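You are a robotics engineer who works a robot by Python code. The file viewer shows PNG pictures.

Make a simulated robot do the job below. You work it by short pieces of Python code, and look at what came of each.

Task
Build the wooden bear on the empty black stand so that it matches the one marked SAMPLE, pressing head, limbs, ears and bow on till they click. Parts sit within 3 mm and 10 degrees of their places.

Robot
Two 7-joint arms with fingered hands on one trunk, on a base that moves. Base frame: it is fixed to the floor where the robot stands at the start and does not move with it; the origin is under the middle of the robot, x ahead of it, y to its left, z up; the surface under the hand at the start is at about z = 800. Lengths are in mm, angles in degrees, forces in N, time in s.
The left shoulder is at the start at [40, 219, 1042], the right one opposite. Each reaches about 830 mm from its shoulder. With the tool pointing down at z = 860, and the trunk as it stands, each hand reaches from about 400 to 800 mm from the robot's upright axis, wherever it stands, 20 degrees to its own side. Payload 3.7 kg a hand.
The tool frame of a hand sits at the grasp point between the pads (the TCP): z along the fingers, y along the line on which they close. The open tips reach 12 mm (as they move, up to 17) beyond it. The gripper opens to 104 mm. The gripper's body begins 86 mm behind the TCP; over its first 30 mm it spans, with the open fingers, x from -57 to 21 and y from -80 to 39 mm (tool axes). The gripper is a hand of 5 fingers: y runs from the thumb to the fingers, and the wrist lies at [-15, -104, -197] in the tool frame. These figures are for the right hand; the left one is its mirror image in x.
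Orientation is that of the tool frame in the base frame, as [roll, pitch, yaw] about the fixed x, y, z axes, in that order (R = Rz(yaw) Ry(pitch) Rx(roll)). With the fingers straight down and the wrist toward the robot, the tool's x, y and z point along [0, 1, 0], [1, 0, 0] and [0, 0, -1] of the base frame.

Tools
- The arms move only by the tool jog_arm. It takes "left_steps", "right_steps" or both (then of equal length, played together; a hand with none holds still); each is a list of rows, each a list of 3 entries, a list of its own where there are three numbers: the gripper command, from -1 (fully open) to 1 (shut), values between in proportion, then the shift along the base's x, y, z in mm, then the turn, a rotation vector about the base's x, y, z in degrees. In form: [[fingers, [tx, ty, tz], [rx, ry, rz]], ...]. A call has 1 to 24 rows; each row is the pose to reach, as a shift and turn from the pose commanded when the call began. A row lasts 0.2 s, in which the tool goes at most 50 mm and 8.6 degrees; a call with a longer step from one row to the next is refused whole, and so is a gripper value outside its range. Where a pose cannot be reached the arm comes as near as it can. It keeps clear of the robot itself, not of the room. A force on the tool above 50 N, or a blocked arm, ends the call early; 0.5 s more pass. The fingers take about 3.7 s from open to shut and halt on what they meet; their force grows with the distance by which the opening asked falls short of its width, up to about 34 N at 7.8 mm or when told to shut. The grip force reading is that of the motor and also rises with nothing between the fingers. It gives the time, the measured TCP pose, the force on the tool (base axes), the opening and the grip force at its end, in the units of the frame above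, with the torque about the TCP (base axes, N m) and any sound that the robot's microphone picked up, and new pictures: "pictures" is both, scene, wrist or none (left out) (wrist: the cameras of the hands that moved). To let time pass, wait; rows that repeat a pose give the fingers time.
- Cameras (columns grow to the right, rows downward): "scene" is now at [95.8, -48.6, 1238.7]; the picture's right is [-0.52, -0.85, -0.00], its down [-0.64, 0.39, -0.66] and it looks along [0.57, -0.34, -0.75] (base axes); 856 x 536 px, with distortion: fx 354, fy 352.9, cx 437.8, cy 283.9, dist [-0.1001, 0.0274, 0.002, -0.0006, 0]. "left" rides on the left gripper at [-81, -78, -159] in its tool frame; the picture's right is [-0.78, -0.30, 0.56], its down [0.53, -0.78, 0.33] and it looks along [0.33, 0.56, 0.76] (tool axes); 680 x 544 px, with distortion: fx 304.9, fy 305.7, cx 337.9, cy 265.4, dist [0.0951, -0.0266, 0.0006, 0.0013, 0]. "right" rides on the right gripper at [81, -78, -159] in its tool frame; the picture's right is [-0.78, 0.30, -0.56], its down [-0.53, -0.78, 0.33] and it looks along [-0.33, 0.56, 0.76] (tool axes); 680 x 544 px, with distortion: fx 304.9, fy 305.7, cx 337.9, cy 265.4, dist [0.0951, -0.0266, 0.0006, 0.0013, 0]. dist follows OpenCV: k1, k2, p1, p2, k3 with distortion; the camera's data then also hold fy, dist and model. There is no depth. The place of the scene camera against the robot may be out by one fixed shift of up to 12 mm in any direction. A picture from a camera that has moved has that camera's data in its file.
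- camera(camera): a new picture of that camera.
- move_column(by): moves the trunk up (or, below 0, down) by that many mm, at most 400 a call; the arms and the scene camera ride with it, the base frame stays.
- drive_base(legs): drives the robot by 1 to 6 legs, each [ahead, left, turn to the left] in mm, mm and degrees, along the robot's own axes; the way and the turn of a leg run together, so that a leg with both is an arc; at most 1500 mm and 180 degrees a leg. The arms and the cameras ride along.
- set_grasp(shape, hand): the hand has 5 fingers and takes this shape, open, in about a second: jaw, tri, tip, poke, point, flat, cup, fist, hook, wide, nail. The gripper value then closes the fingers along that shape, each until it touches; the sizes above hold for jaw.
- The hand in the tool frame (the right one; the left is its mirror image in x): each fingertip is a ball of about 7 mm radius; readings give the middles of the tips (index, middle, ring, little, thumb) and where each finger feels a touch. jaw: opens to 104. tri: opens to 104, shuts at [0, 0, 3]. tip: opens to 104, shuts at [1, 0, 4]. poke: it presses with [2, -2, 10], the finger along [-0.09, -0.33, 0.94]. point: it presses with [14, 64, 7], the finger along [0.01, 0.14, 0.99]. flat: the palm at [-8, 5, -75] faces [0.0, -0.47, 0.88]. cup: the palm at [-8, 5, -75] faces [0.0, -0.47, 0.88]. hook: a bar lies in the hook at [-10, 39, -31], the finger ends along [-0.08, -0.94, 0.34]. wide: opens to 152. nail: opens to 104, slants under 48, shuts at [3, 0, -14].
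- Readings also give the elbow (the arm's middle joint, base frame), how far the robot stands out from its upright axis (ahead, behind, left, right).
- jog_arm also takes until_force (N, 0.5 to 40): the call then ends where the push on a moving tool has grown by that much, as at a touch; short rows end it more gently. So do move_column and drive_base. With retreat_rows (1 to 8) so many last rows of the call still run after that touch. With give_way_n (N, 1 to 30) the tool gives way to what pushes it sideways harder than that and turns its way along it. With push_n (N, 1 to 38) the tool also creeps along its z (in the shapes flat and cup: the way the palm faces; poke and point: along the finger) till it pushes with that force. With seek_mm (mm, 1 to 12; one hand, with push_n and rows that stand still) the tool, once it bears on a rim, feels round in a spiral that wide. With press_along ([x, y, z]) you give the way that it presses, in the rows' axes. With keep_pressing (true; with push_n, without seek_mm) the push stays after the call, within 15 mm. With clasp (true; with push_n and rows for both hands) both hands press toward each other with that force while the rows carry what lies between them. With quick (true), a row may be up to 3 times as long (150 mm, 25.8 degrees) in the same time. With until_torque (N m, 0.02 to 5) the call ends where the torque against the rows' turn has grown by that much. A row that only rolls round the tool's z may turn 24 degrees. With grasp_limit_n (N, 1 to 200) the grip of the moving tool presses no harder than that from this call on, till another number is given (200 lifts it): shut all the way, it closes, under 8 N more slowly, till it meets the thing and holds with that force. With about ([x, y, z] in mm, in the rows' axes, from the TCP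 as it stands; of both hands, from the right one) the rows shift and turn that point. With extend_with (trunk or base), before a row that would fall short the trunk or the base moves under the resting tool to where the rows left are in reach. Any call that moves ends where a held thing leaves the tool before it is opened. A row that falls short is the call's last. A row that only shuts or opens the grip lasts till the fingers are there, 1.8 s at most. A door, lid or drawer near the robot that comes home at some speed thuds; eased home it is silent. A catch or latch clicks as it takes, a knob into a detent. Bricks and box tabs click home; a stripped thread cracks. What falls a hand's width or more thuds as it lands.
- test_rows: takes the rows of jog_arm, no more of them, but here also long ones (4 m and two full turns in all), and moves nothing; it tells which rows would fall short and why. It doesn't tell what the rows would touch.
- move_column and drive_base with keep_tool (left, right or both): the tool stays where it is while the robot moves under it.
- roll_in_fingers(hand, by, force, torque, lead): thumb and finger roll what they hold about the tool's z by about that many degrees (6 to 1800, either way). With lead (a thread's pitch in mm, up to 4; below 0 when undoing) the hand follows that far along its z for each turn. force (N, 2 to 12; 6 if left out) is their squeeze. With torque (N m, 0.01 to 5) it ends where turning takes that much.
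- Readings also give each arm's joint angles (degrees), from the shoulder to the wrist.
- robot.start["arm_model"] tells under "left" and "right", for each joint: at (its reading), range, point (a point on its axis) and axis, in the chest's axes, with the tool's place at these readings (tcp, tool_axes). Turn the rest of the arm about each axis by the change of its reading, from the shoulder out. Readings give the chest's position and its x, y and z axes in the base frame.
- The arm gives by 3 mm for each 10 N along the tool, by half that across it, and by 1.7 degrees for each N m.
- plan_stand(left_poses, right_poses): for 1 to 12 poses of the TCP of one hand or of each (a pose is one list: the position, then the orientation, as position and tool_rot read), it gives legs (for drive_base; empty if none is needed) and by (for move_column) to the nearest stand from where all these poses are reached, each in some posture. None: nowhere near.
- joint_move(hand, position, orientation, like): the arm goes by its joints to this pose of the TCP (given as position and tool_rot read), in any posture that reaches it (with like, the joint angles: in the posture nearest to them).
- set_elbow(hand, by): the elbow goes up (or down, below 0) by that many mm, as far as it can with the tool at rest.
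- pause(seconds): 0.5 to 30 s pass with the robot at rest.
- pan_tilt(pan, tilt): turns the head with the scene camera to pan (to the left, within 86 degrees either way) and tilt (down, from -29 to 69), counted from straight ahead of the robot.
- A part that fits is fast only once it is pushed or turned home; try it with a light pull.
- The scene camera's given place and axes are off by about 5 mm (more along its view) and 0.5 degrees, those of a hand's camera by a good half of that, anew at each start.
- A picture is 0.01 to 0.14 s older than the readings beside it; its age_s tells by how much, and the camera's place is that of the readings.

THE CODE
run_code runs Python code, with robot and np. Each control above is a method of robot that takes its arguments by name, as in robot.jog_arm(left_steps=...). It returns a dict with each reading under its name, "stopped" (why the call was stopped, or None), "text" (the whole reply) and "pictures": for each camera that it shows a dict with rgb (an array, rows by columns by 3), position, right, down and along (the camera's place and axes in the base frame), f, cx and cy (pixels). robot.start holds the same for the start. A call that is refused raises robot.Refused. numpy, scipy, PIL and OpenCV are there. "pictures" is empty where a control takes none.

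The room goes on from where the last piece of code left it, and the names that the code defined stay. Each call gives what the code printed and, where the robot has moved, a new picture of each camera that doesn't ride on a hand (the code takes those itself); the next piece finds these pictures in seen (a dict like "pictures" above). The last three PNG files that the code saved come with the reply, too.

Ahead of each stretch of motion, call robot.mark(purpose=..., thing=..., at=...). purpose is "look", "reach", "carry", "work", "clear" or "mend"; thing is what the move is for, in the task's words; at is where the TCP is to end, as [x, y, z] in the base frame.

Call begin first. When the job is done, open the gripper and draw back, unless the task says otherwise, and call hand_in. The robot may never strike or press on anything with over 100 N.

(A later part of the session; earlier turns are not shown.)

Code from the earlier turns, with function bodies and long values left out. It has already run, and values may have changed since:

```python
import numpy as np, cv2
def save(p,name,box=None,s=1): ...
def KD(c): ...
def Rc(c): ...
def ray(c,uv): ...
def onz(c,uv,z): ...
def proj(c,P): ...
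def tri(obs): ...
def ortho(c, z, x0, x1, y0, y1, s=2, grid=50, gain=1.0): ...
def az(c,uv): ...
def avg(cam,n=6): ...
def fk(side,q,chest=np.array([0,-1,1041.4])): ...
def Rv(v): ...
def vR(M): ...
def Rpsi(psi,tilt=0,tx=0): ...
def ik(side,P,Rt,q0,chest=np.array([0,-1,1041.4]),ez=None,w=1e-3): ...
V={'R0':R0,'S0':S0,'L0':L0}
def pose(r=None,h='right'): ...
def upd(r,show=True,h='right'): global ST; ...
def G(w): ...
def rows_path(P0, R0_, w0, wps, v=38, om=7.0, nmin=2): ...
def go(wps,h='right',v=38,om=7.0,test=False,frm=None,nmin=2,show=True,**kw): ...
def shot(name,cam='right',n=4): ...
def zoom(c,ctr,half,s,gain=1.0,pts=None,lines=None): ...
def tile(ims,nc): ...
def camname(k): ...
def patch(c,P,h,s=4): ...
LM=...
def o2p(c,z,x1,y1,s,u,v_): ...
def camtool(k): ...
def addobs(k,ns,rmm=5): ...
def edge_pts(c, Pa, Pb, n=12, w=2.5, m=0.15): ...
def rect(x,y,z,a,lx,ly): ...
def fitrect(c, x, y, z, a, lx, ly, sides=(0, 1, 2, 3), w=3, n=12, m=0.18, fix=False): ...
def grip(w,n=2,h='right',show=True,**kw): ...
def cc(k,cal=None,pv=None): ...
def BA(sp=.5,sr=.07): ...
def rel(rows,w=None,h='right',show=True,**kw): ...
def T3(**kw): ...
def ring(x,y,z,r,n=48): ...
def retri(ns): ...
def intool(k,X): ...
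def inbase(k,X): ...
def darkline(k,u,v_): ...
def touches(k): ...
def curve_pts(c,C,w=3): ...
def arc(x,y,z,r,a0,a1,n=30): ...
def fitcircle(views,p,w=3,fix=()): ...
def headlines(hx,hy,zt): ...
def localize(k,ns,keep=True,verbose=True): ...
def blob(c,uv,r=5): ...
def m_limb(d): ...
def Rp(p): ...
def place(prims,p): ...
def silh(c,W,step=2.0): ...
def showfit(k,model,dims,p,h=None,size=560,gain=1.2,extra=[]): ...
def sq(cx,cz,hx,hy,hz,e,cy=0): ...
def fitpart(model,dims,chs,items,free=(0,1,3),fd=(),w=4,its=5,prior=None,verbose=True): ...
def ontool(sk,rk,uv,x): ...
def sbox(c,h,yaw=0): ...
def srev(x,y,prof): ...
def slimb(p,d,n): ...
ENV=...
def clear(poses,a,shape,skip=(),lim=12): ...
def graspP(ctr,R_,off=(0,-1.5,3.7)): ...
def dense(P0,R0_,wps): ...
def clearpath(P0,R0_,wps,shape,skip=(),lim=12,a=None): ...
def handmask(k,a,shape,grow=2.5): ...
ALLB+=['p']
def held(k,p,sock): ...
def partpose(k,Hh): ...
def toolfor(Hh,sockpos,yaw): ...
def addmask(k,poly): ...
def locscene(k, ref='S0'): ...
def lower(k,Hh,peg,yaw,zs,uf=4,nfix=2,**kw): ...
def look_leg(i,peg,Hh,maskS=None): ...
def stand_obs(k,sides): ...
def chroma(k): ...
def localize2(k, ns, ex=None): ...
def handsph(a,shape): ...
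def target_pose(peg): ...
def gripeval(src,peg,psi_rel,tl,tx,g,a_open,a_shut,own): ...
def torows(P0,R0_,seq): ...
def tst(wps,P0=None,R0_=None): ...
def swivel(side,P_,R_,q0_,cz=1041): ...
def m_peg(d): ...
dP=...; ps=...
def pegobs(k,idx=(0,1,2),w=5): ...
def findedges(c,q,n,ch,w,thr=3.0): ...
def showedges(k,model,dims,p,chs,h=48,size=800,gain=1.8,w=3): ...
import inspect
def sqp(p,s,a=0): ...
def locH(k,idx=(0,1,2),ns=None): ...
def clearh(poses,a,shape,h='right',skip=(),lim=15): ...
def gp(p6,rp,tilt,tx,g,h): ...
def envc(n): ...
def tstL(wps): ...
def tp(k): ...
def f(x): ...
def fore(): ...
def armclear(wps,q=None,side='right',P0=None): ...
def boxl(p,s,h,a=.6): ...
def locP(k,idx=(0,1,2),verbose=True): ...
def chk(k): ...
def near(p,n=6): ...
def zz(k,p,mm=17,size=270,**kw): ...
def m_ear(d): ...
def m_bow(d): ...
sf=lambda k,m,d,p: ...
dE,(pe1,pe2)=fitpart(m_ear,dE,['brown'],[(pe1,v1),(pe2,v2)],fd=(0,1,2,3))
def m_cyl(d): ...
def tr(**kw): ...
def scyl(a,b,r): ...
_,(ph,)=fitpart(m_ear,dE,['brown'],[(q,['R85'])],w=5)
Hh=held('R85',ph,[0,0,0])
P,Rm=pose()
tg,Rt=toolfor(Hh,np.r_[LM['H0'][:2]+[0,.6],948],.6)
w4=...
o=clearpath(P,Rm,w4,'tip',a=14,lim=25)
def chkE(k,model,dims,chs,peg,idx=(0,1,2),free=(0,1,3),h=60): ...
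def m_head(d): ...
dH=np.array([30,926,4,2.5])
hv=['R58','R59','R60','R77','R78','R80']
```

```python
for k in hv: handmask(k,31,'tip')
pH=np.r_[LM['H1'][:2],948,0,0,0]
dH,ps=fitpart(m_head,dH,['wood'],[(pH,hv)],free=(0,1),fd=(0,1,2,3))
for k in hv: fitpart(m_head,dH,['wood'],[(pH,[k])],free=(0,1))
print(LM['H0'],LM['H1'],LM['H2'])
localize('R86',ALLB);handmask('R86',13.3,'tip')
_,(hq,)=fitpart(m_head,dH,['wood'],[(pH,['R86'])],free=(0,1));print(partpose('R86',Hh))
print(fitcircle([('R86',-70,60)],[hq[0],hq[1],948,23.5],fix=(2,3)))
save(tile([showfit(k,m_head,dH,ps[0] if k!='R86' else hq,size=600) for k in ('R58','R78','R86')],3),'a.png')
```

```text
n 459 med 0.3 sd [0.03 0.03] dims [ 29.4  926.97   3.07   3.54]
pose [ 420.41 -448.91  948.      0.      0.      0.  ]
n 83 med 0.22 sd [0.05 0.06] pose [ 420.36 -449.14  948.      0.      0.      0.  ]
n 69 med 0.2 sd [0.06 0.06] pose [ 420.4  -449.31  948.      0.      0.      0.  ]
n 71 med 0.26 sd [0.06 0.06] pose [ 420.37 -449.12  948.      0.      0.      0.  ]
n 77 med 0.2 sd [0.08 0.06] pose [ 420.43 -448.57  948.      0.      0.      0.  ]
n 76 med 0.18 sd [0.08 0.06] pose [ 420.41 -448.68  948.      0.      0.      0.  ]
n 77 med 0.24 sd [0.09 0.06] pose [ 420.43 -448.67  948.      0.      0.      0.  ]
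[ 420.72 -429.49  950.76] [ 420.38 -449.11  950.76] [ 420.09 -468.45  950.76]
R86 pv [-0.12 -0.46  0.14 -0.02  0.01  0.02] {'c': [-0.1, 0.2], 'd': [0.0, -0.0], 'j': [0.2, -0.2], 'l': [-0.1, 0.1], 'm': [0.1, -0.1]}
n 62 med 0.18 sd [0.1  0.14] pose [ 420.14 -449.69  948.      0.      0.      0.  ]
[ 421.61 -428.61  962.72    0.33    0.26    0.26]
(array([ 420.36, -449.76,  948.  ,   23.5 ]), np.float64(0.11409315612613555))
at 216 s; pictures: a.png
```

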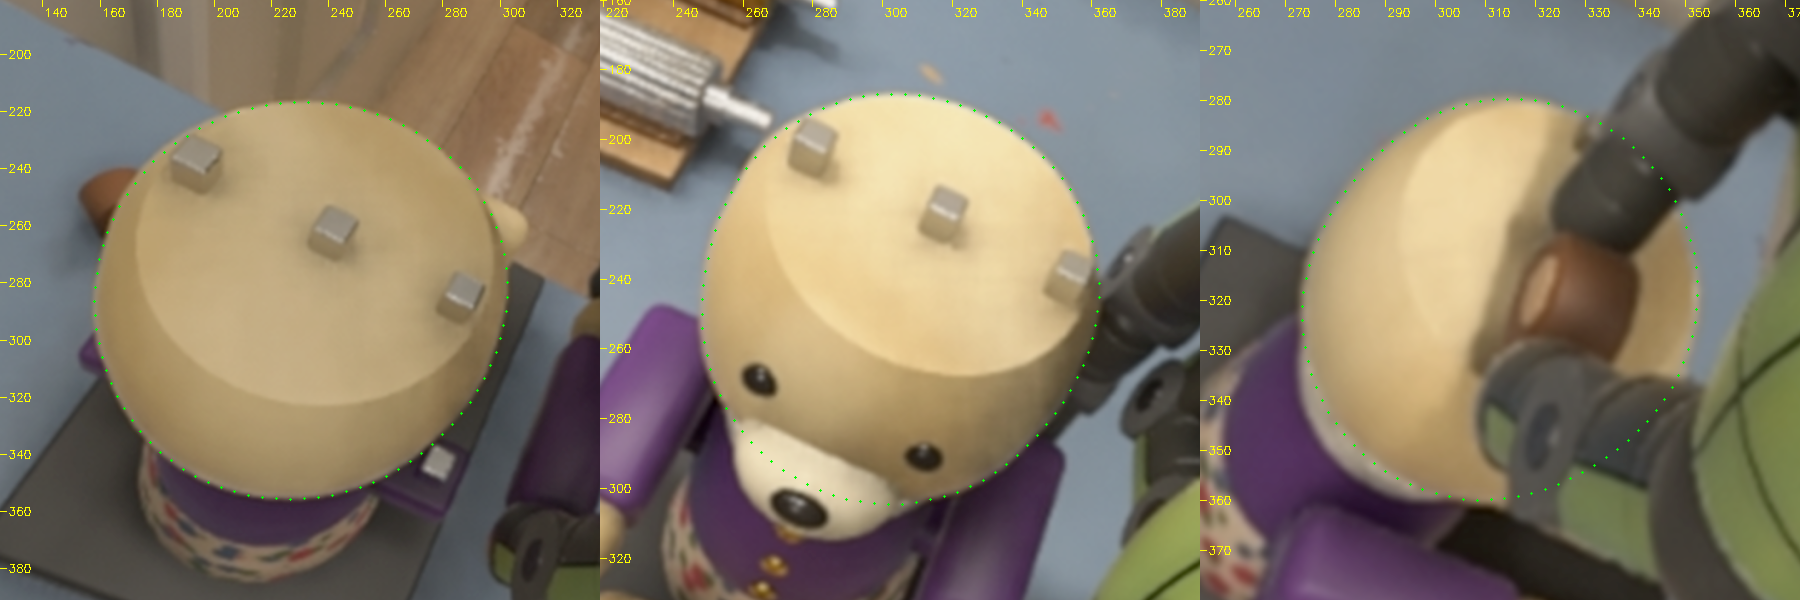

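```python
for k in ('R82','R83'):
    o=[fitpart(m_peg,dP,['metal'],[(np.r_[LM['H%d'%i]-[0,0,3.08],0,0,0],[k])],free=(0,1),w=6,verbose=False)[1][0][:2] for i in range(3)];print(k,o,o[0]-o[2])
for k in ('R83','R84','R86'): print(k,stand_obs(k,(1,2,3) if k!='R86' else (0,3)))
DY=np.array([.25,19.48])
def chkH(k,s,a=13.3,arcs=None):
    localize(k,ALLB);handmask(k,a,'tip');_,(hq,)=fitpart(m_head,dH,['wood'],[(pH,[k])],free=(0,1));ctr=hq[:2]
    if arcs:
        cz,e=fitcircle([(k,)+x for x in arcs],[hq[0],hq[1],948,23.5],fix=(2,3));print('crown',cz,e);ctr=(ctr+cz[:2])/2
    peg=np.r_[ctr+s*DY,948];pp=partpose(k,Hh);print('part',pp,'off',pp[:3]-peg);return peg,pp,hq
peg,pp,hq=chkH('R86',1,arcs=[(-70,60)])
robot.mark(purpose='work',thing='first ear',at=tg.round().tolist())
r=lower('R86',Hh,peg,-.3,[961,959,957.5],uf=2.5)
shot('R87');peg,pp,hq=chkH('R87',1,arcs=[(-70,60)]);shot('S87','scene',6);locscene('S87')
save(tile([showfit('R87',m_ear,dE,pp,size=600,h=30),showfit('R87',m_head,dH,hq,size=600),showfit('S87',m_ear,dE,pp,size=600,h=25)],3),'a.png')
```

```text
R82 [array([ 420.6, -429.5]), array([ 420.42, -449.07]), array([ 420.18, -468.52])] [ 0.43 39.02]
R83 [array([ 420.41, -430.12]), array([ 420.13, -449.69]), array([ 419.91, -468.97])] [ 0.51 38.85]
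R83 (array([ 396.48, -449.49,    0.33,  126.5 ,   95.  ]), 0.12)
R84 (array([ 396.77, -449.79,    0.33,  126.5 ,   95.  ]), 0.08)
R86 (array([ 397.26, -449.71,    0.31,  126.5 ,   95.  ]), 0.08)
R86 pv [-0.12 -0.46  0.14 -0.02  0.01  0.02] {'c': [-0.1, 0.2], 'd': [0.0, -0.0], 'j': [0.2, -0.2], 'l': [-0.1, 0.1], 'm': [0.1, -0.1]}
n 62 med 0.18 sd [0.1  0.14] pose [ 420.14 -449.69  948.      0.      0.      0.  ]
crown [ 420.36 -449.76  948.     23.5 ] 0.11409315612613555
part [ 421.61 -428.61  962.72    0.33    0.26    0.26] off [ 1.11  1.64 14.72]
shift [-1.11 -1.64] turn [-0.26 -0.26 -0.63]
t: 217.3
right_position: [422.3, -432.6, 975.7]
right_tool_rot: [175.3, -10.3, 0.2]
right_wrist_force: [0.6, 0.6, 0.5]
right_wrist_torque: [0.01, 0.0, -0.01]
right_finger_gap: 12.2
right_gripper_force: 10.0
right_shape: tip
right_fingertips: [[1.1, 11.2, 3.7], [-8.0, -2.4, -58.7], [-25.0, -5.5, -65.2], [-37.8, -4.6, -71.0], [-0.6, -15.4, 2.8]]
right_touch: [[0.2, 7.0, 3.6], -, -, -, [0.0, -10.9, 3.3]]
right_joint angles: [132.7, 66.4, -118.1, 114.7, 70.4, -115.0, 128.3]
right_elbow: [151.9, -504.3, 1130.6]
right joints allow a turn about the tool's z of: [50.0, -280.0]
stands out: [454.0, 408.0, 426.0, 578.0]
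chest position: [0.8, 0.0, 1040.5]
--
R87 pv [-0.64 -0.84 -0.08 -0.03  0.02 -0.03] {'a': [0.2, -0.1], 'c': [-0.0, 0.1], 'd': [-0.1, 0.0], 'j': [-0.0, -0.0], 'l': [-0.1, 0.0], 'm': [0.3, -0.0]}
n 60 med 0.21 sd [0.1  0.13] pose [ 420.16 -450.    948.      0.      0.      0.  ]
crown [ 420.5  -450.15  948.     23.5 ] 0.15805657858629688
part [ 420.76 -430.58  958.28    0.03   -0.07    0.08] off [ 0.18  0.01 10.28]
at 217 s; pictures: scene, a.png
```

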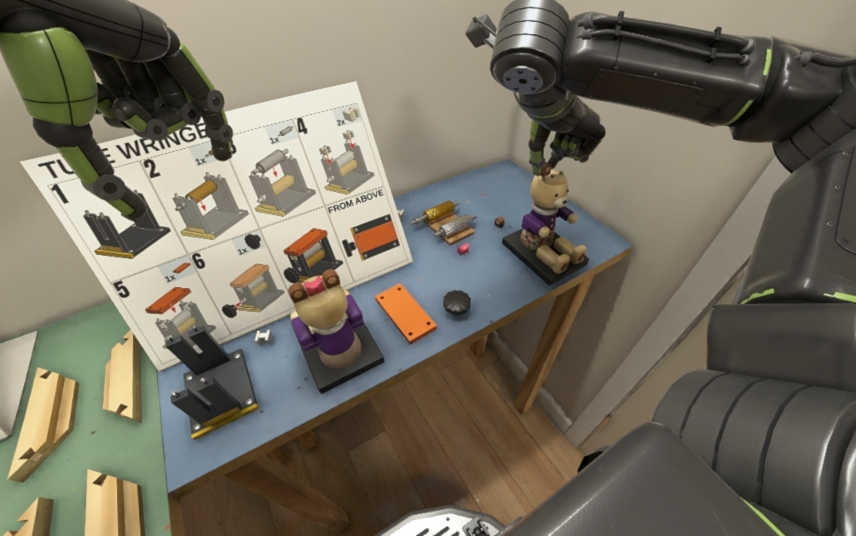

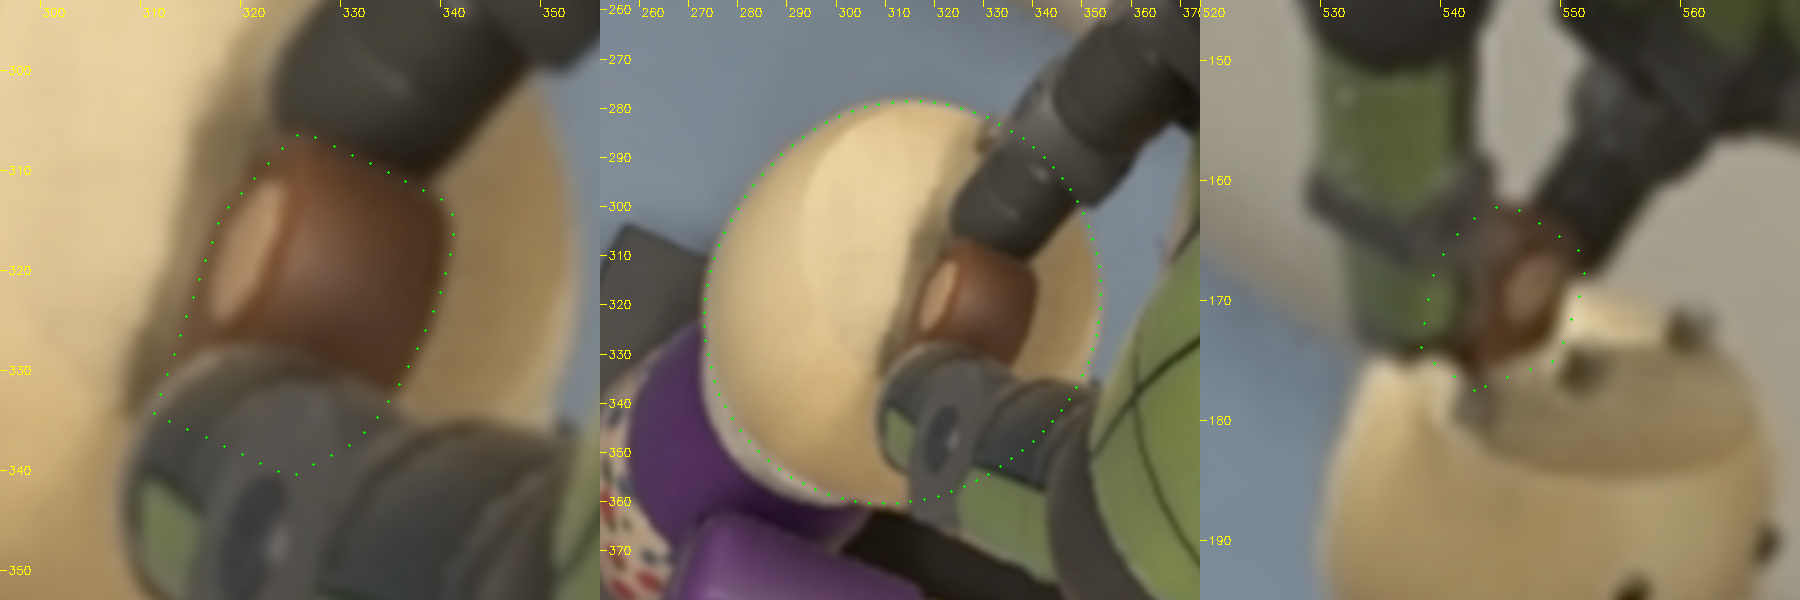

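```python
dx,dy=-.25,0
r=rel([[dx,dy,z] for z in (-1.5,-3,-4.2,-5.4,-6.6,-7.8,-9,-10.2,-11.4,-12.4)],until_force=3.5)
shot('R88');peg,pp,hq=chkH('R88',1,arcs=[(-70,60)]);shot('S88','scene',6);locscene('S88')
save(tile([showfit('R88',m_ear,dE,pp,size=600,h=30),showfit('R88',m_head,dH,hq,size=600),showfit('S88',m_ear,dE,pp,size=600,h=25)],3),'a.png')
```

```text
t: 219.8
right_position: [420.5, -432.7, 963.2]
right_tool_rot: [175.3, -10.3, 0.2]
right_wrist_force: [0.8, 0.7, 1.0]
right_wrist_torque: [0.03, 0.0, 0.03]
right_finger_gap: 12.3
right_gripper_force: 10.4
right_shape: tip
right_fingertips: [[1.1, 11.2, 3.7], [-8.0, -2.4, -58.7], [-25.0, -5.5, -65.2], [-37.8, -4.6, -71.0], [-0.6, -15.4, 2.8]]
right_touch: [[0.3, 6.8, 4.8], -, -, -, [-0.5, -9.9, 3.5]]
right_joint angles: [131.4, 67.1, -118.4, 115.8, 69.6, -114.3, 129.5]
right_elbow: [151.2, -502.6, 1125.7]
right joints allow a turn about the tool's z of: [50.0, -280.0]
stands out: [453.0, 408.0, 426.0, 579.0]
chest position: [0.6, 0.3, 1040.5]
--
R88 pv [ 0.34  0.12 -0.    0.   -0.01  0.02] {'a': [0.1, 0.1], 'c': [-0.2, 0.2], 'd': [-0.0, -0.0], 'j': [0.1, -0.1], 'l': [-0.1, 0.0], 'm': [0.1, -0.2]}
n 56 med 0.18 sd [0.1  0.14] pose [ 420.11 -448.98  948.      0.      0.      0.  ]
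crown [ 420.23 -448.73  948.     23.5 ] 0.22909627417505937
part [ 419.51 -429.81  947.34   -0.06   -0.07    0.09] off [-0.91 -0.43 -0.66]
at 220 s; pictures: scene, a.png
```

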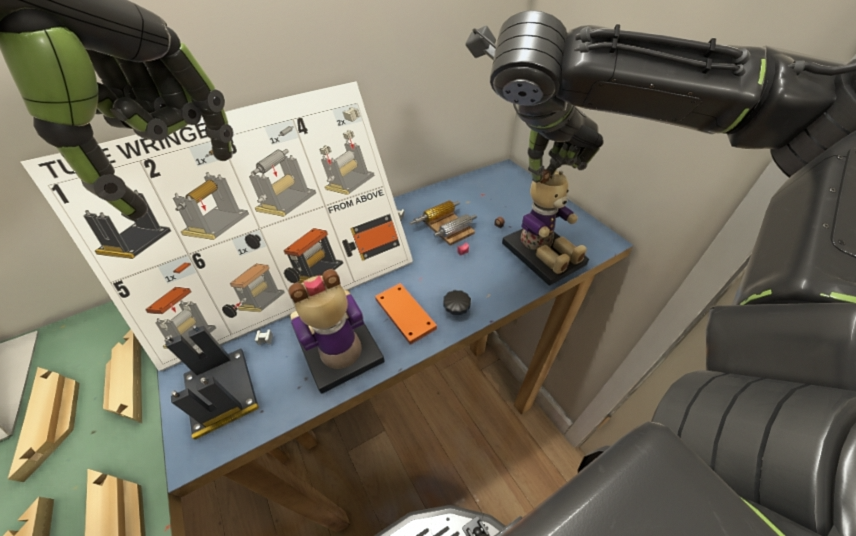

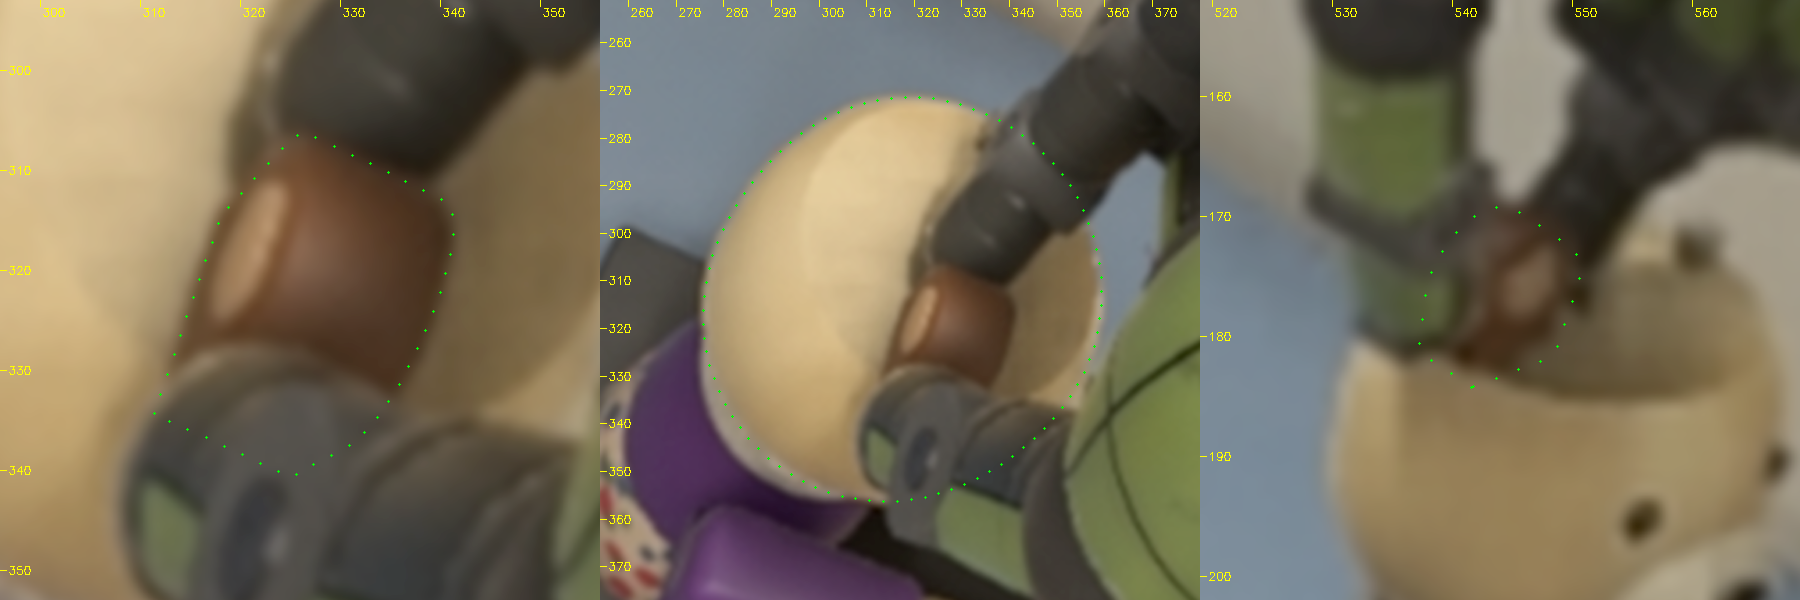

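```python
r=rel([[.3,.1,z] for z in (-.8,-1.6,-2.4,-3.2,-4,-4.8,-4.8)],until_force=6)
shot('R89');peg,pp,hq=chkH('R89',1,arcs=[(-70,60)]);shot('S89','scene',6);locscene('S89')
pe=np.r_[peg,-.7,0,0]
save(tile([showfit('R89',m_ear,dE,pe,size=600,h=30),showfit('R89',m_head,dH,hq,size=600),showfit('S89',m_ear,dE,pe,size=600,h=25)],3),'a.png')
```

```text
t: 221.5
right_position: [420.7, -430.9, 959.8]
right_tool_rot: [175.2, -10.4, 0.2]
right_wrist_force: [0.1, 1.4, 4.6]
right_wrist_torque: [-0.03, 0.02, 0.0]
right_finger_gap: 12.6
right_gripper_force: 10.4
right_shape: tip
right_fingertips: [[1.1, 11.2, 3.7], [-8.0, -2.4, -58.7], [-25.0, -5.5, -65.2], [-37.8, -4.6, -71.0], [-0.6, -15.4, 2.8]]
right_touch: [[0.5, 6.9, 4.1], -, -, -, [0.9, -10.5, 3.2]]
right_joint angles: [130.8, 67.1, -118.4, 116.0, 69.3, -114.0, 129.9]
right_elbow: [147.4, -504.3, 1123.6]
right joints allow a turn about the tool's z of: [50.0, -280.0]
stands out: [453.0, 408.0, 426.0, 579.0]
chest position: [1.3, 0.1, 1040.2]
heard: snap
--
R89 pv [-0.42  0.42 -0.34  0.02  0.02 -0.01] {'a': [0.1, 0.1], 'c': [-0.1, 0.1], 'd': [-0.1, 0.1], 'j': [-0.0, -0.1], 'l': [0.0, 0.1], 'm': [0.2, -0.1]}
n 53 med 0.24 sd [0.11 0.17] pose [ 420.32 -447.9   948.      0.      0.      0.  ]
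crown [ 420.59 -447.07  948.     23.5 ] 0.2128858181425859
part [ 419.91 -428.86  944.17   -0.01   -0.22    0.02] off [-0.8  -0.86 -3.83]
at 222 s; pictures: scene, a.png
```

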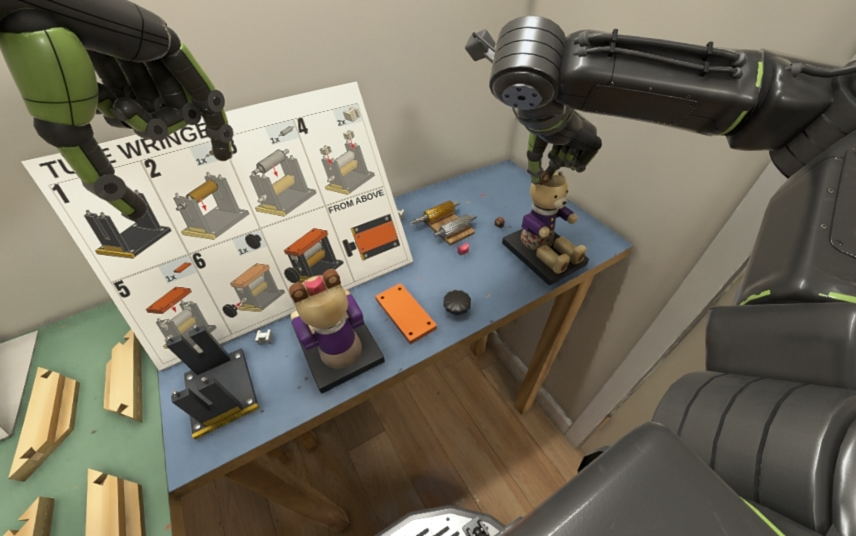

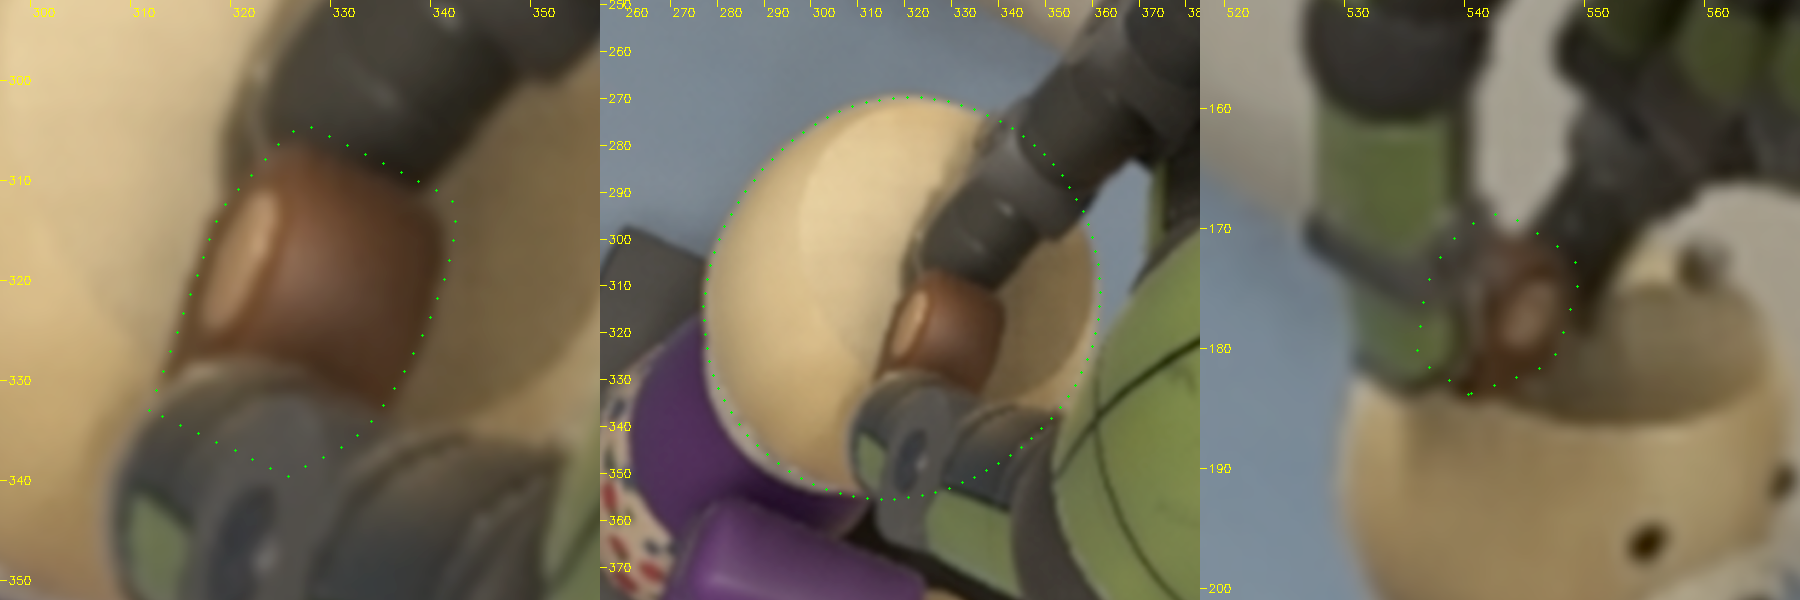

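```python
r=rel([[0,-.4,1.5],[0,-.9,3],[0,-1.3,4.5],[0,-1.5,5.5]],show=False);print(r['right_position'],r['right_wrist_force'],r.get('heard'))
shot('R90');peg,pp,hq=chkH('R90',1,arcs=[(-70,60)])
r=rel([[0,0,z] for z in (.8,1.6,2.4,3.0,3.0,3.0)],until_force=1.8)
shot('R91');peg,pp,hq=chkH('R91',1,arcs=[(-70,60)]);shot('S91','scene',6);locscene('S91');print(stand_obs('R91',(0,3)))
pe=np.r_[peg,-.7,0,0]
save(tile([showfit('R91',m_ear,dE,pe,size=600,h=30),showfit('R91',m_head,dH,hq,size=600),showfit('S91',m_ear,dE,pe,size=600,h=25)],3),'a.png')
```

```text
[419.6, -434.1, 963.3] [0.4, 0.5, -1.0] None
R90 pv [ 0.21  0.03  0.03  0.   -0.01  0.02] {'a': [-0.0, 0.0], 'c': [-0.1, 0.1], 'd': [0.1, -0.0], 'j': [0.1, -0.2], 'l': [-0.2, 0.1], 'm': [0.1, -0.1]}
n 57 med 0.26 sd [0.1  0.16] pose [ 420.37 -448.92  948.      0.      0.      0.  ]
crown [ 420.41 -449.31  948.     23.5 ] 0.16800509920768422
part [ 419.64 -431.55  945.52   -0.01    0.03    0.12] off [-1.   -1.92 -2.48]
t: 223.4
right_position: [420.9, -433.4, 962.1]
right_tool_rot: [175.3, -10.2, 0.2]
right_wrist_force: [-0.2, -0.5, -1.1]
right_wrist_torque: [0.04, 0.0, -0.03]
right_finger_gap: 11.8
right_gripper_force: 10.4
right_shape: tip
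right_fingertips: [[0.9, 12.3, 4.1], [-8.0, -2.4, -58.7], [-24.1, -4.1, -64.5], [-37.8, -4.6, -71.0], [-0.6, -15.4, 2.8]]
right_touch: [[0.0, 7.0, 3.9], -, -, -, [-0.5, -10.1, 3.1]]
right_joint angles: [131.0, 67.2, -118.1, 115.6, 69.3, -114.3, 129.2]
right_elbow: [151.0, -504.2, 1126.3]
right joints allow a turn about the tool's z of: [50.0, -280.0]
stands out: [454.0, 408.0, 426.0, 580.0]
chest position: [1.5, -1.2, 1040.2]
stopped in row 2 (right hand): the force on the tool changed by as much as was asked; the commanded pose now lies on the row's line, as far along as the tool got
--
STOPPED stopped in row 2 (right hand): the force on the tool changed by as much as was asked; the commanded pose now lies on the row's line, as far along as the tool got
R91 pv [-0.07 -0.68 -0.35 -0.02  0.01  0.02] {'a': [0.1, 0.1], 'c': [-0.1, 0.2], 'd': [-0.0, -0.1], 'j': [0.1, -0.4], 'l': [-0.2, 0.0], 'm': [0.1, 0.0]}
n 56 med 0.25 sd [0.11 0.16] pose [ 420.33 -448.88  948.      0.      0.      0.  ]
crown [ 420.53 -449.28  948.     23.5 ] 0.17550618971329832
part [ 420.02 -431.08  945.99   -0.04   -0.1     0.01] off [-0.66 -1.48 -2.01]
(array([ 397.13, -449.7 ,    0.29,  126.5 ,   95.  ]), 0.01)
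at 223 s; pictures: scene, a.png
```

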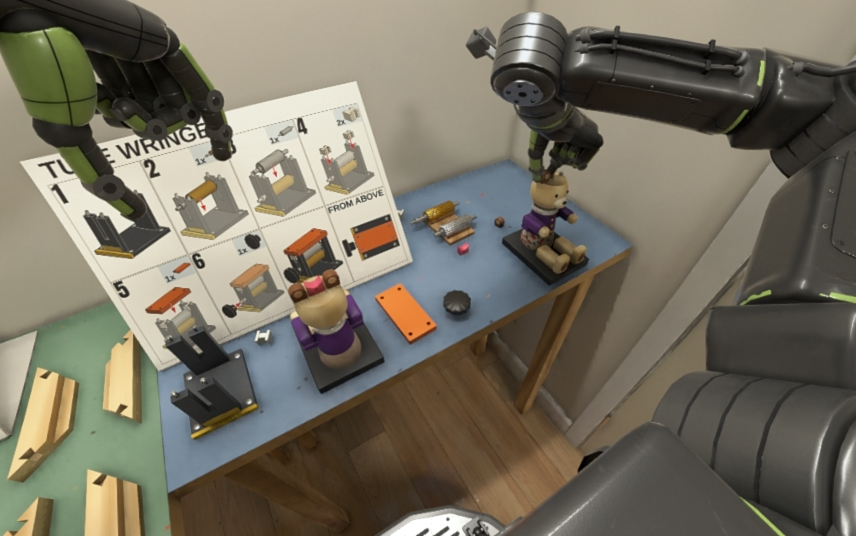

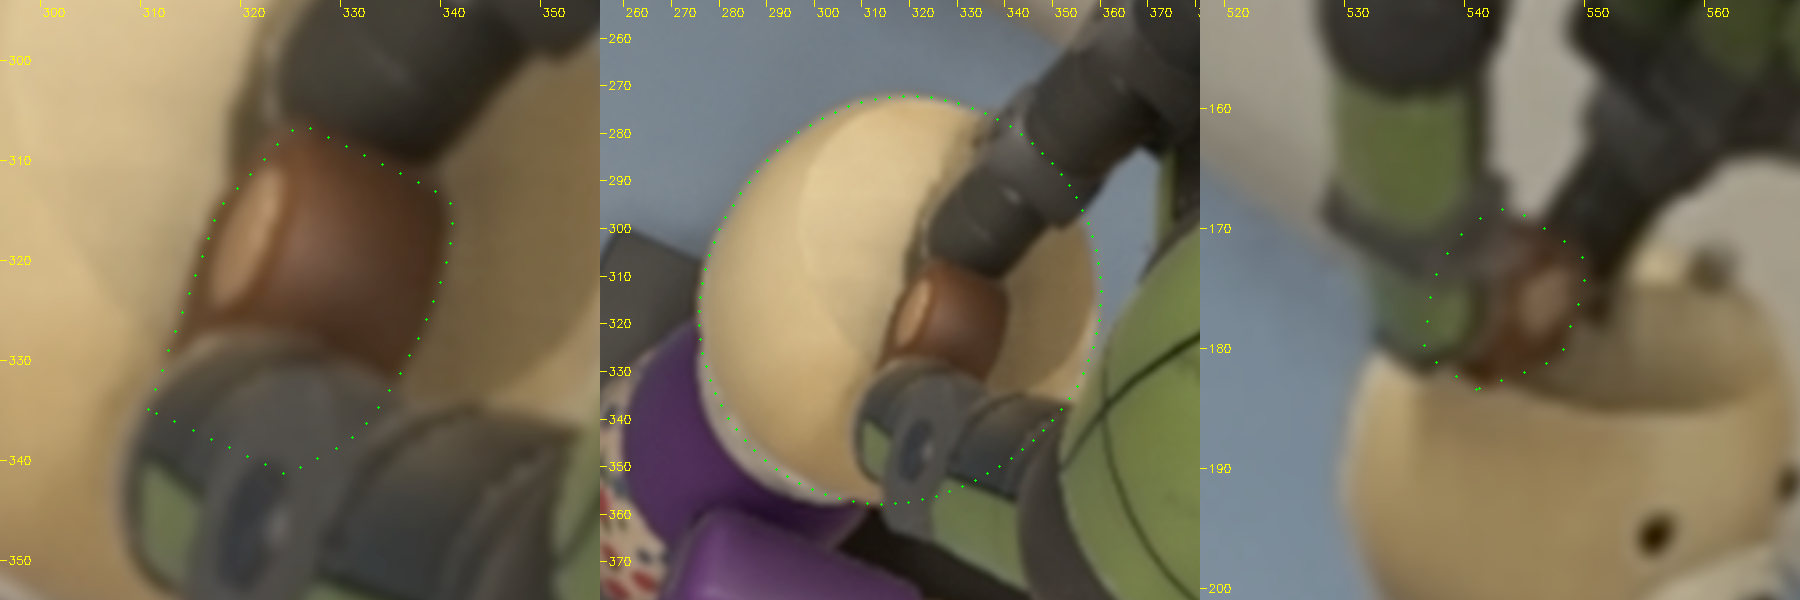

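```python
r=upd(robot.pause(seconds=.5),False);print(r['right_wrist_force'],r.get('right_mean force'))
ENV['earL']=sbox([420.6,-430,957.3],[5,8.5,9.3],0)
GF=np.array([0,0,11.3]);g1=gp(pe1,180,-10,0,GF,'right');pER=np.r_[420.1,-469,948,-.7,0,0];gER=gp(pER,0,-10,0,GF,'right')
P,Rm=pose()
w5=[(P+[0,0,22],Rm,30),(P+[45,0,32],Rpsi(-85,0,-2),30),(np.r_[g1[0][:2]+[6,0],940],g1[1],28),(g1[0]+[0,0,26],g1[1],26)]
print(clearpath(P,Rm,w5+[g1+(26,)],'tip',lim=25,skip=('ear1',)));go(w5+[g1+(26,)],v=26,test=True)
w6=[(g1[0]+[0,0,25],g1[1],0),(g1[0]+[3,-3,110],g1[1],0),(np.array([485,-450,990]),Rpsi(-55,-10),0),(gER[0]+[8,0,36],Rpsi(-8,-10),0),(gER[0]+[0,0,16],gER[1],0)]
print(clearpath(*g1,w6+[gER+(0,)],'tip',a=10,lim=25,skip=('ear1',)));tst([(a,b) for a,b,_ in w5]+[g1]+[(a,b) for a,b,_ in w6]+[gER]);armclear(w5+[g1]);
```

```text
[-0.1, -0.3, -1.7] [0.24, -0.01, -0.77]
{'bear': ('thumb', 7.3, [421.0, -433.0, 967.0]), 'hpegs': ('thumb', 3.2, [421.0, -433.0, 967.0]), 'earL': ('thumb', -9.1, [421.0, -433.0, 967.0]), 'table': ('thumb', 3.6, [504.0, -433.0, 816.0]), 'axle1': ('thumb', 17.6, [504.0, -433.0, 816.0]), 'roll1': ('thumb', 21.4, [504.0, -433.0, 816.0])}
12 rows; every row is in reach
right fingertips at the last pose, as now bent (base frame): [[506.0, -445.0, 812.0], [505.0, -430.0, 876.0], [489.0, -431.0, 885.0], [478.0, -432.0, 893.0], [500.0, -418.0, 813.0]]
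{'table': ('thumb', 7.2, [504.0, -433.0, 819.0]), 'bear': ('thumb', 4.1, [422.0, -469.0, 963.0]), 'axle1': ('thumb', 18.8, [504.0, -433.0, 819.0]), 'hpegs': ('thumb', 3.3, [422.0, -469.0, 963.0]), 'earL': ('thumb', 21.9, [422.0, -469.0, 963.0])}
    every row is in reach
q [ 109.   50. -124.   86.   72.  -93.  109.] elbow [ 250. -451. 1100.] {}
at 224 s; pictures: scene
```

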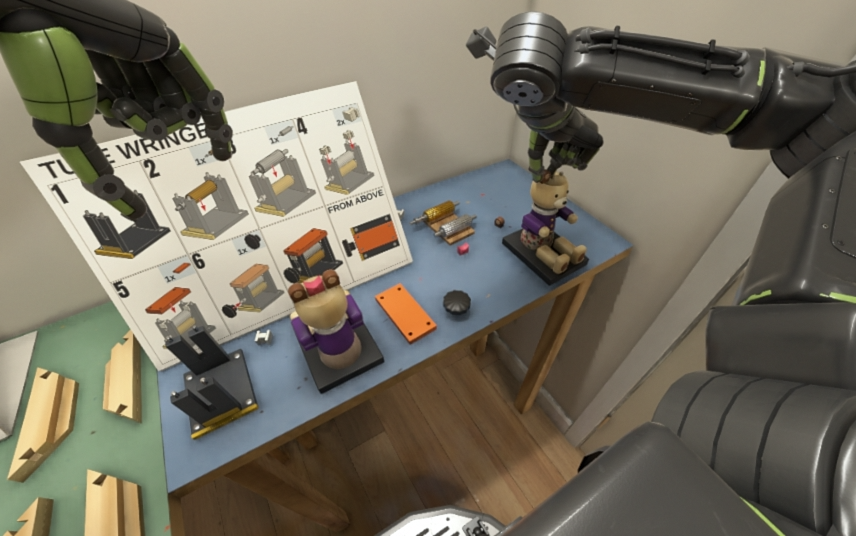

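```python
r=rel([[0,0,.8],[0,0,1.6],[0,0,1.6],[0,0,1.6]],show=False);fz=r['right_mean force'][2];print(r['right_position'],r['right_wrist_force'],r['right_mean force'],r.get('heard'))
shot('R92');peg,pp,hq=chkH('R92',1,arcs=[(-70,60)])
print(clearpath(*w5[0][:2],w5[1:]+[g1+(26,)],'tip',a=21,lim=25,skip=('ear1',)));print(clearh([g1,(g1[0]+[0,0,26],g1[1]),(g1[0]+[0,0,60],g1[1])],20,'tip',lim=30))
if fz<-1.2:
    robot.mark(purpose='clear',thing='first ear',at=w5[0][0].round().tolist())
    r=rel([[0,0,-1.5],[0,0,-2.4,0,0,0,26],[0,0,-2.4,0,0,0,26]])
    shot('R93');peg,pp,hq=chkH('R93',1,a=20,arcs=[(-70,60)]);shot('S93','scene',6);locscene('S93');pe=np.r_[peg,-.7,0,0]
    save(tile([showfit('R93',m_ear,dE,pe,size=600,h=30),showfit('R93',m_head,dH,hq,size=600),showfit('S93',m_ear,dE,pe,size=600,h=25)],3),'a.png')
```

```text
[422.2, -434.0, 962.6] [0.0, -1.2, -3.6] [0.04, -0.46, -3.44] None
R92 pv [ 0.    0.4  -0.38  0.02  0.01  0.02] {'a': [0.0, 0.1], 'c': [-0.1, 0.1], 'd': [0.0, 0.0], 'j': [0.1, -0.2], 'l': [-0.2, 0.1], 'm': [0.1, -0.0]}
n 58 med 0.32 sd [0.11 0.17] pose [ 420.82 -449.61  948.      0.      0.      0.  ]
crown [ 421.47 -450.01  948.     23.5 ] 0.17321479759201103
part [ 420.3  -431.82  946.71   -0.05   -0.01    0.03] off [-1.1  -1.49 -1.29]
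{'hpegs': ('index', 24.9, [425.0, -433.0, 986.0]), 'earL': ('thumb', 9.9, [425.0, -433.0, 986.0]), 'bear': ('little', 12.5, [505.0, -433.0, 865.0]), 'axle1': ('thumb', 17.7, [504.0, -433.0, 816.0]), 'table': ('thumb', 3.6, [504.0, -433.0, 816.0]), 'roll1': ('thumb', 20.8, [504.0, -433.0, 816.0])}
{'table': ('thumb', 3.6), 'stand': ('thumb', 29.8), 'bear': ('little', 11.4), 'ear1': ('thumb', 6.5), 'cradle': ('thumb', 27.0), 'roll1': ('thumb', 21.4), 'axle1': ('thumb', 17.6)}
t: 227.4
right_position: [420.3, -432.3, 960.4]
right_tool_rot: [175.3, -10.4, 0.3]
right_wrist_force: [0.1, 0.3, 0.0]
right_wrist_torque: [0.0, -0.01, 0.03]
right_finger_gap: 28.2
right_gripper_force: 0.0
right_shape: tip
right_fingertips: [[-0.5, 20.8, 4.1], [-9.3, -3.0, -46.8], [-24.6, -7.2, -54.9], [-36.3, -7.2, -61.7], [-0.1, -20.7, 3.4]]
right_joint angles: [130.8, 67.4, -118.0, 115.9, 69.2, -114.4, 129.3]
right_elbow: [152.4, -503.3, 1122.9]
right joints allow a turn about the tool's z of: [50.0, -280.0]
stands out: [454.0, 408.0, 426.0, 580.0]
chest position: [1.5, -1.2, 1040.2]
--
R93 pv [-0.64  0.28  0.13  0.    0.02 -0.03] {'a': [0.0, -0.1], 'c': [-0.1, 0.1], 'd': [0.0, 0.0], 'j': [0.0, 0.1], 'l': [-0.1, 0.0], 'm': [0.4, -0.1]}
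n 57 med 0.33 sd [0.11 0.19] pose [ 420.64 -449.51  948.      0.      0.      0.  ]
crown [ 421.11 -449.89  948.     23.5 ] 0.23087939228738186
part [ 419.38 -431.52  945.01    0.06   -0.12    0.1 ] off [-1.75 -1.3  -2.99]
at 227 s; pictures: scene, a.png
```

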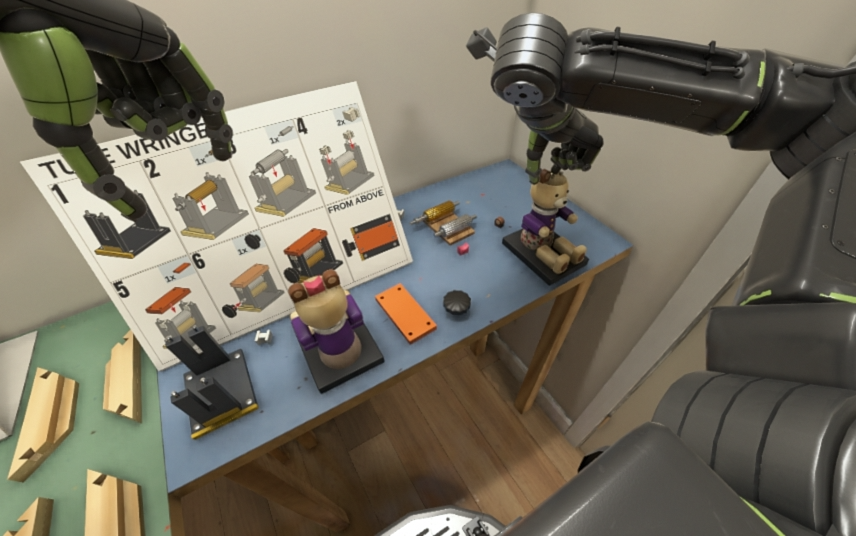

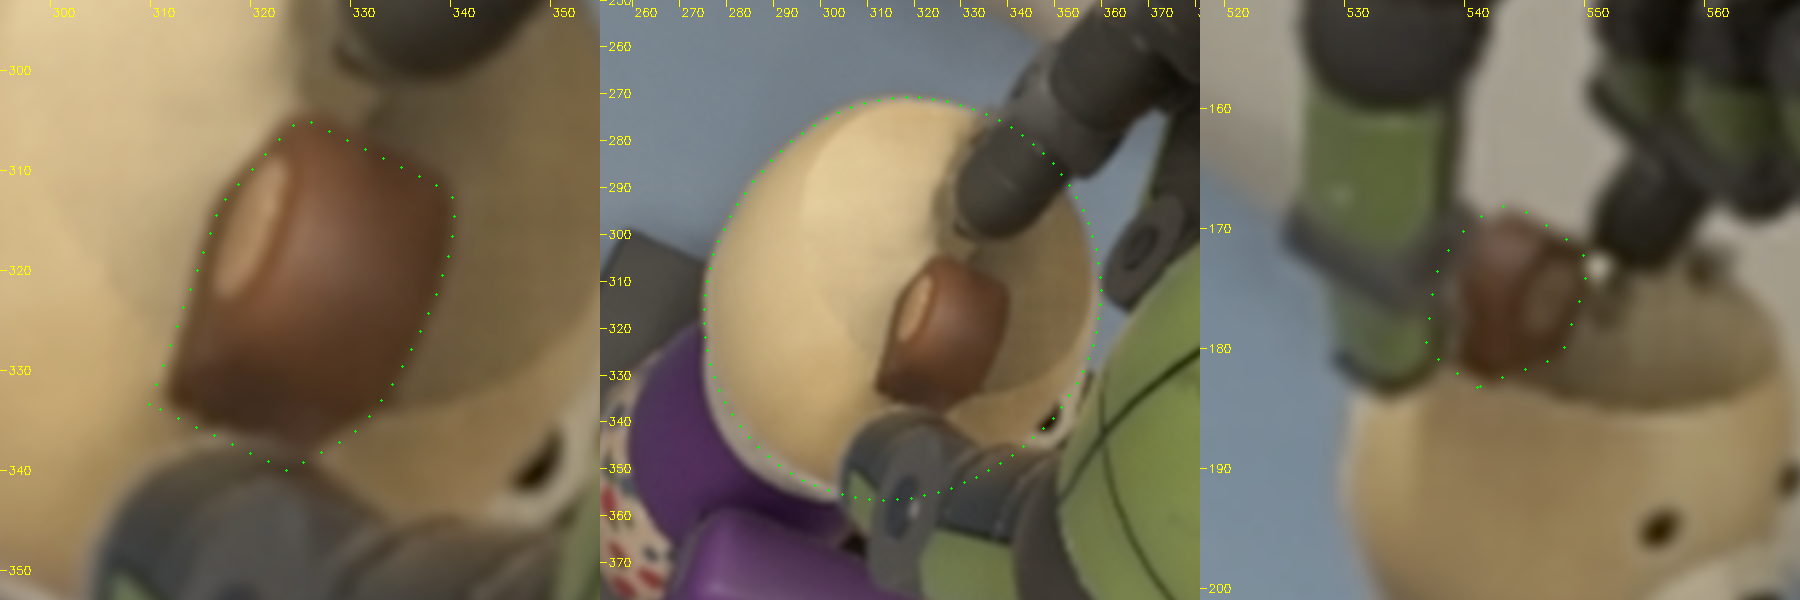

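```python
g1=gp(pe1,180,-12,0,GF,'right');P,Rm=pose()
robot.mark(purpose='reach',thing='second ear',at=g1[0].round().tolist())
w5=[(P+[0,0,26],Rm,28),(P+[42,0,36],Rpsi(-85,0,-2),28),(np.r_[g1[0][:2]+[8,0],940],g1[1],26),(g1[0]+[0,0,24],g1[1],26)]
o=clearpath(*w5[0][:2],w5[1:],'tip',a=21,lim=25,skip=('ear1',));print(o)
if min(v[1] for v in o.values())>10:
    r=go(w5,v=22,om=5)
    shot('R94');localize('R94',ALLB);Pt,Rtt=tp('R94');handmask('R94',20,'tip',grow=0);_,(q,)=fitpart(m_ear,dE,['brown'],[(pe1,['R94'])],w=5);g=gp(pe1,180,-12,0,GF,'right');print(g[0]-Pt,vR(g[1]@Rtt.T))
    save(tile([showfit('R94',m_ear,dE,pe1,size=544),V['R94']['rgb']],2),'a.png')
```

```text
{'earL': ('thumb', 12.3, [424.0, -432.0, 988.0]), 'bear': ('little', 17.6, [508.0, -433.0, 859.0]), 'axle1': ('thumb', 24.3, [504.0, -433.0, 840.0])}
t: 230.5
right_position: [502.8, -433.7, 840.7]
right_tool_rot: [179.8, 11.8, 11.6]
right_wrist_force: [-0.4, 0.2, 0.2]
right_wrist_torque: [-0.01, 0.02, 0.03]
right_finger_gap: 23.2
right_gripper_force: 0.0
right_shape: tip
right_fingertips: [[-0.4, 20.0, 5.5], [-9.3, -3.0, -46.8], [-24.6, -7.2, -54.9], [-35.7, -8.7, -61.9], [-0.1, -20.7, 3.4]]
right_joint angles: [112.0, 48.7, -124.8, 84.7, 74.4, -96.3, 106.4]
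right_elbow: [248.2, -448.1, 1112.3]
right joints allow a turn about the tool's z of: [60.0, -170.0]
stands out: [559.0, 408.0, 426.0, 524.0]
chest position: [1.5, -1.2, 1040.1]
--
R94 pv [ 0.36 -0.08  0.03 -0.02 -0.02  0.  ] {'c': [-0.1, 0.0], 'j': [-0.1, -0.1], 'l': [-0.1, 0.1], 'm': [0.4, -0.2]}
n 75 med 0.23 sd [0.11 0.1  1.18] pose [ 503.29 -431.25  800.6   105.08    0.      0.  ]
[  2.04   1.38 -25.46] [0.09 0.14 0.26]
at 230 s; pictures: scene, a.png
```

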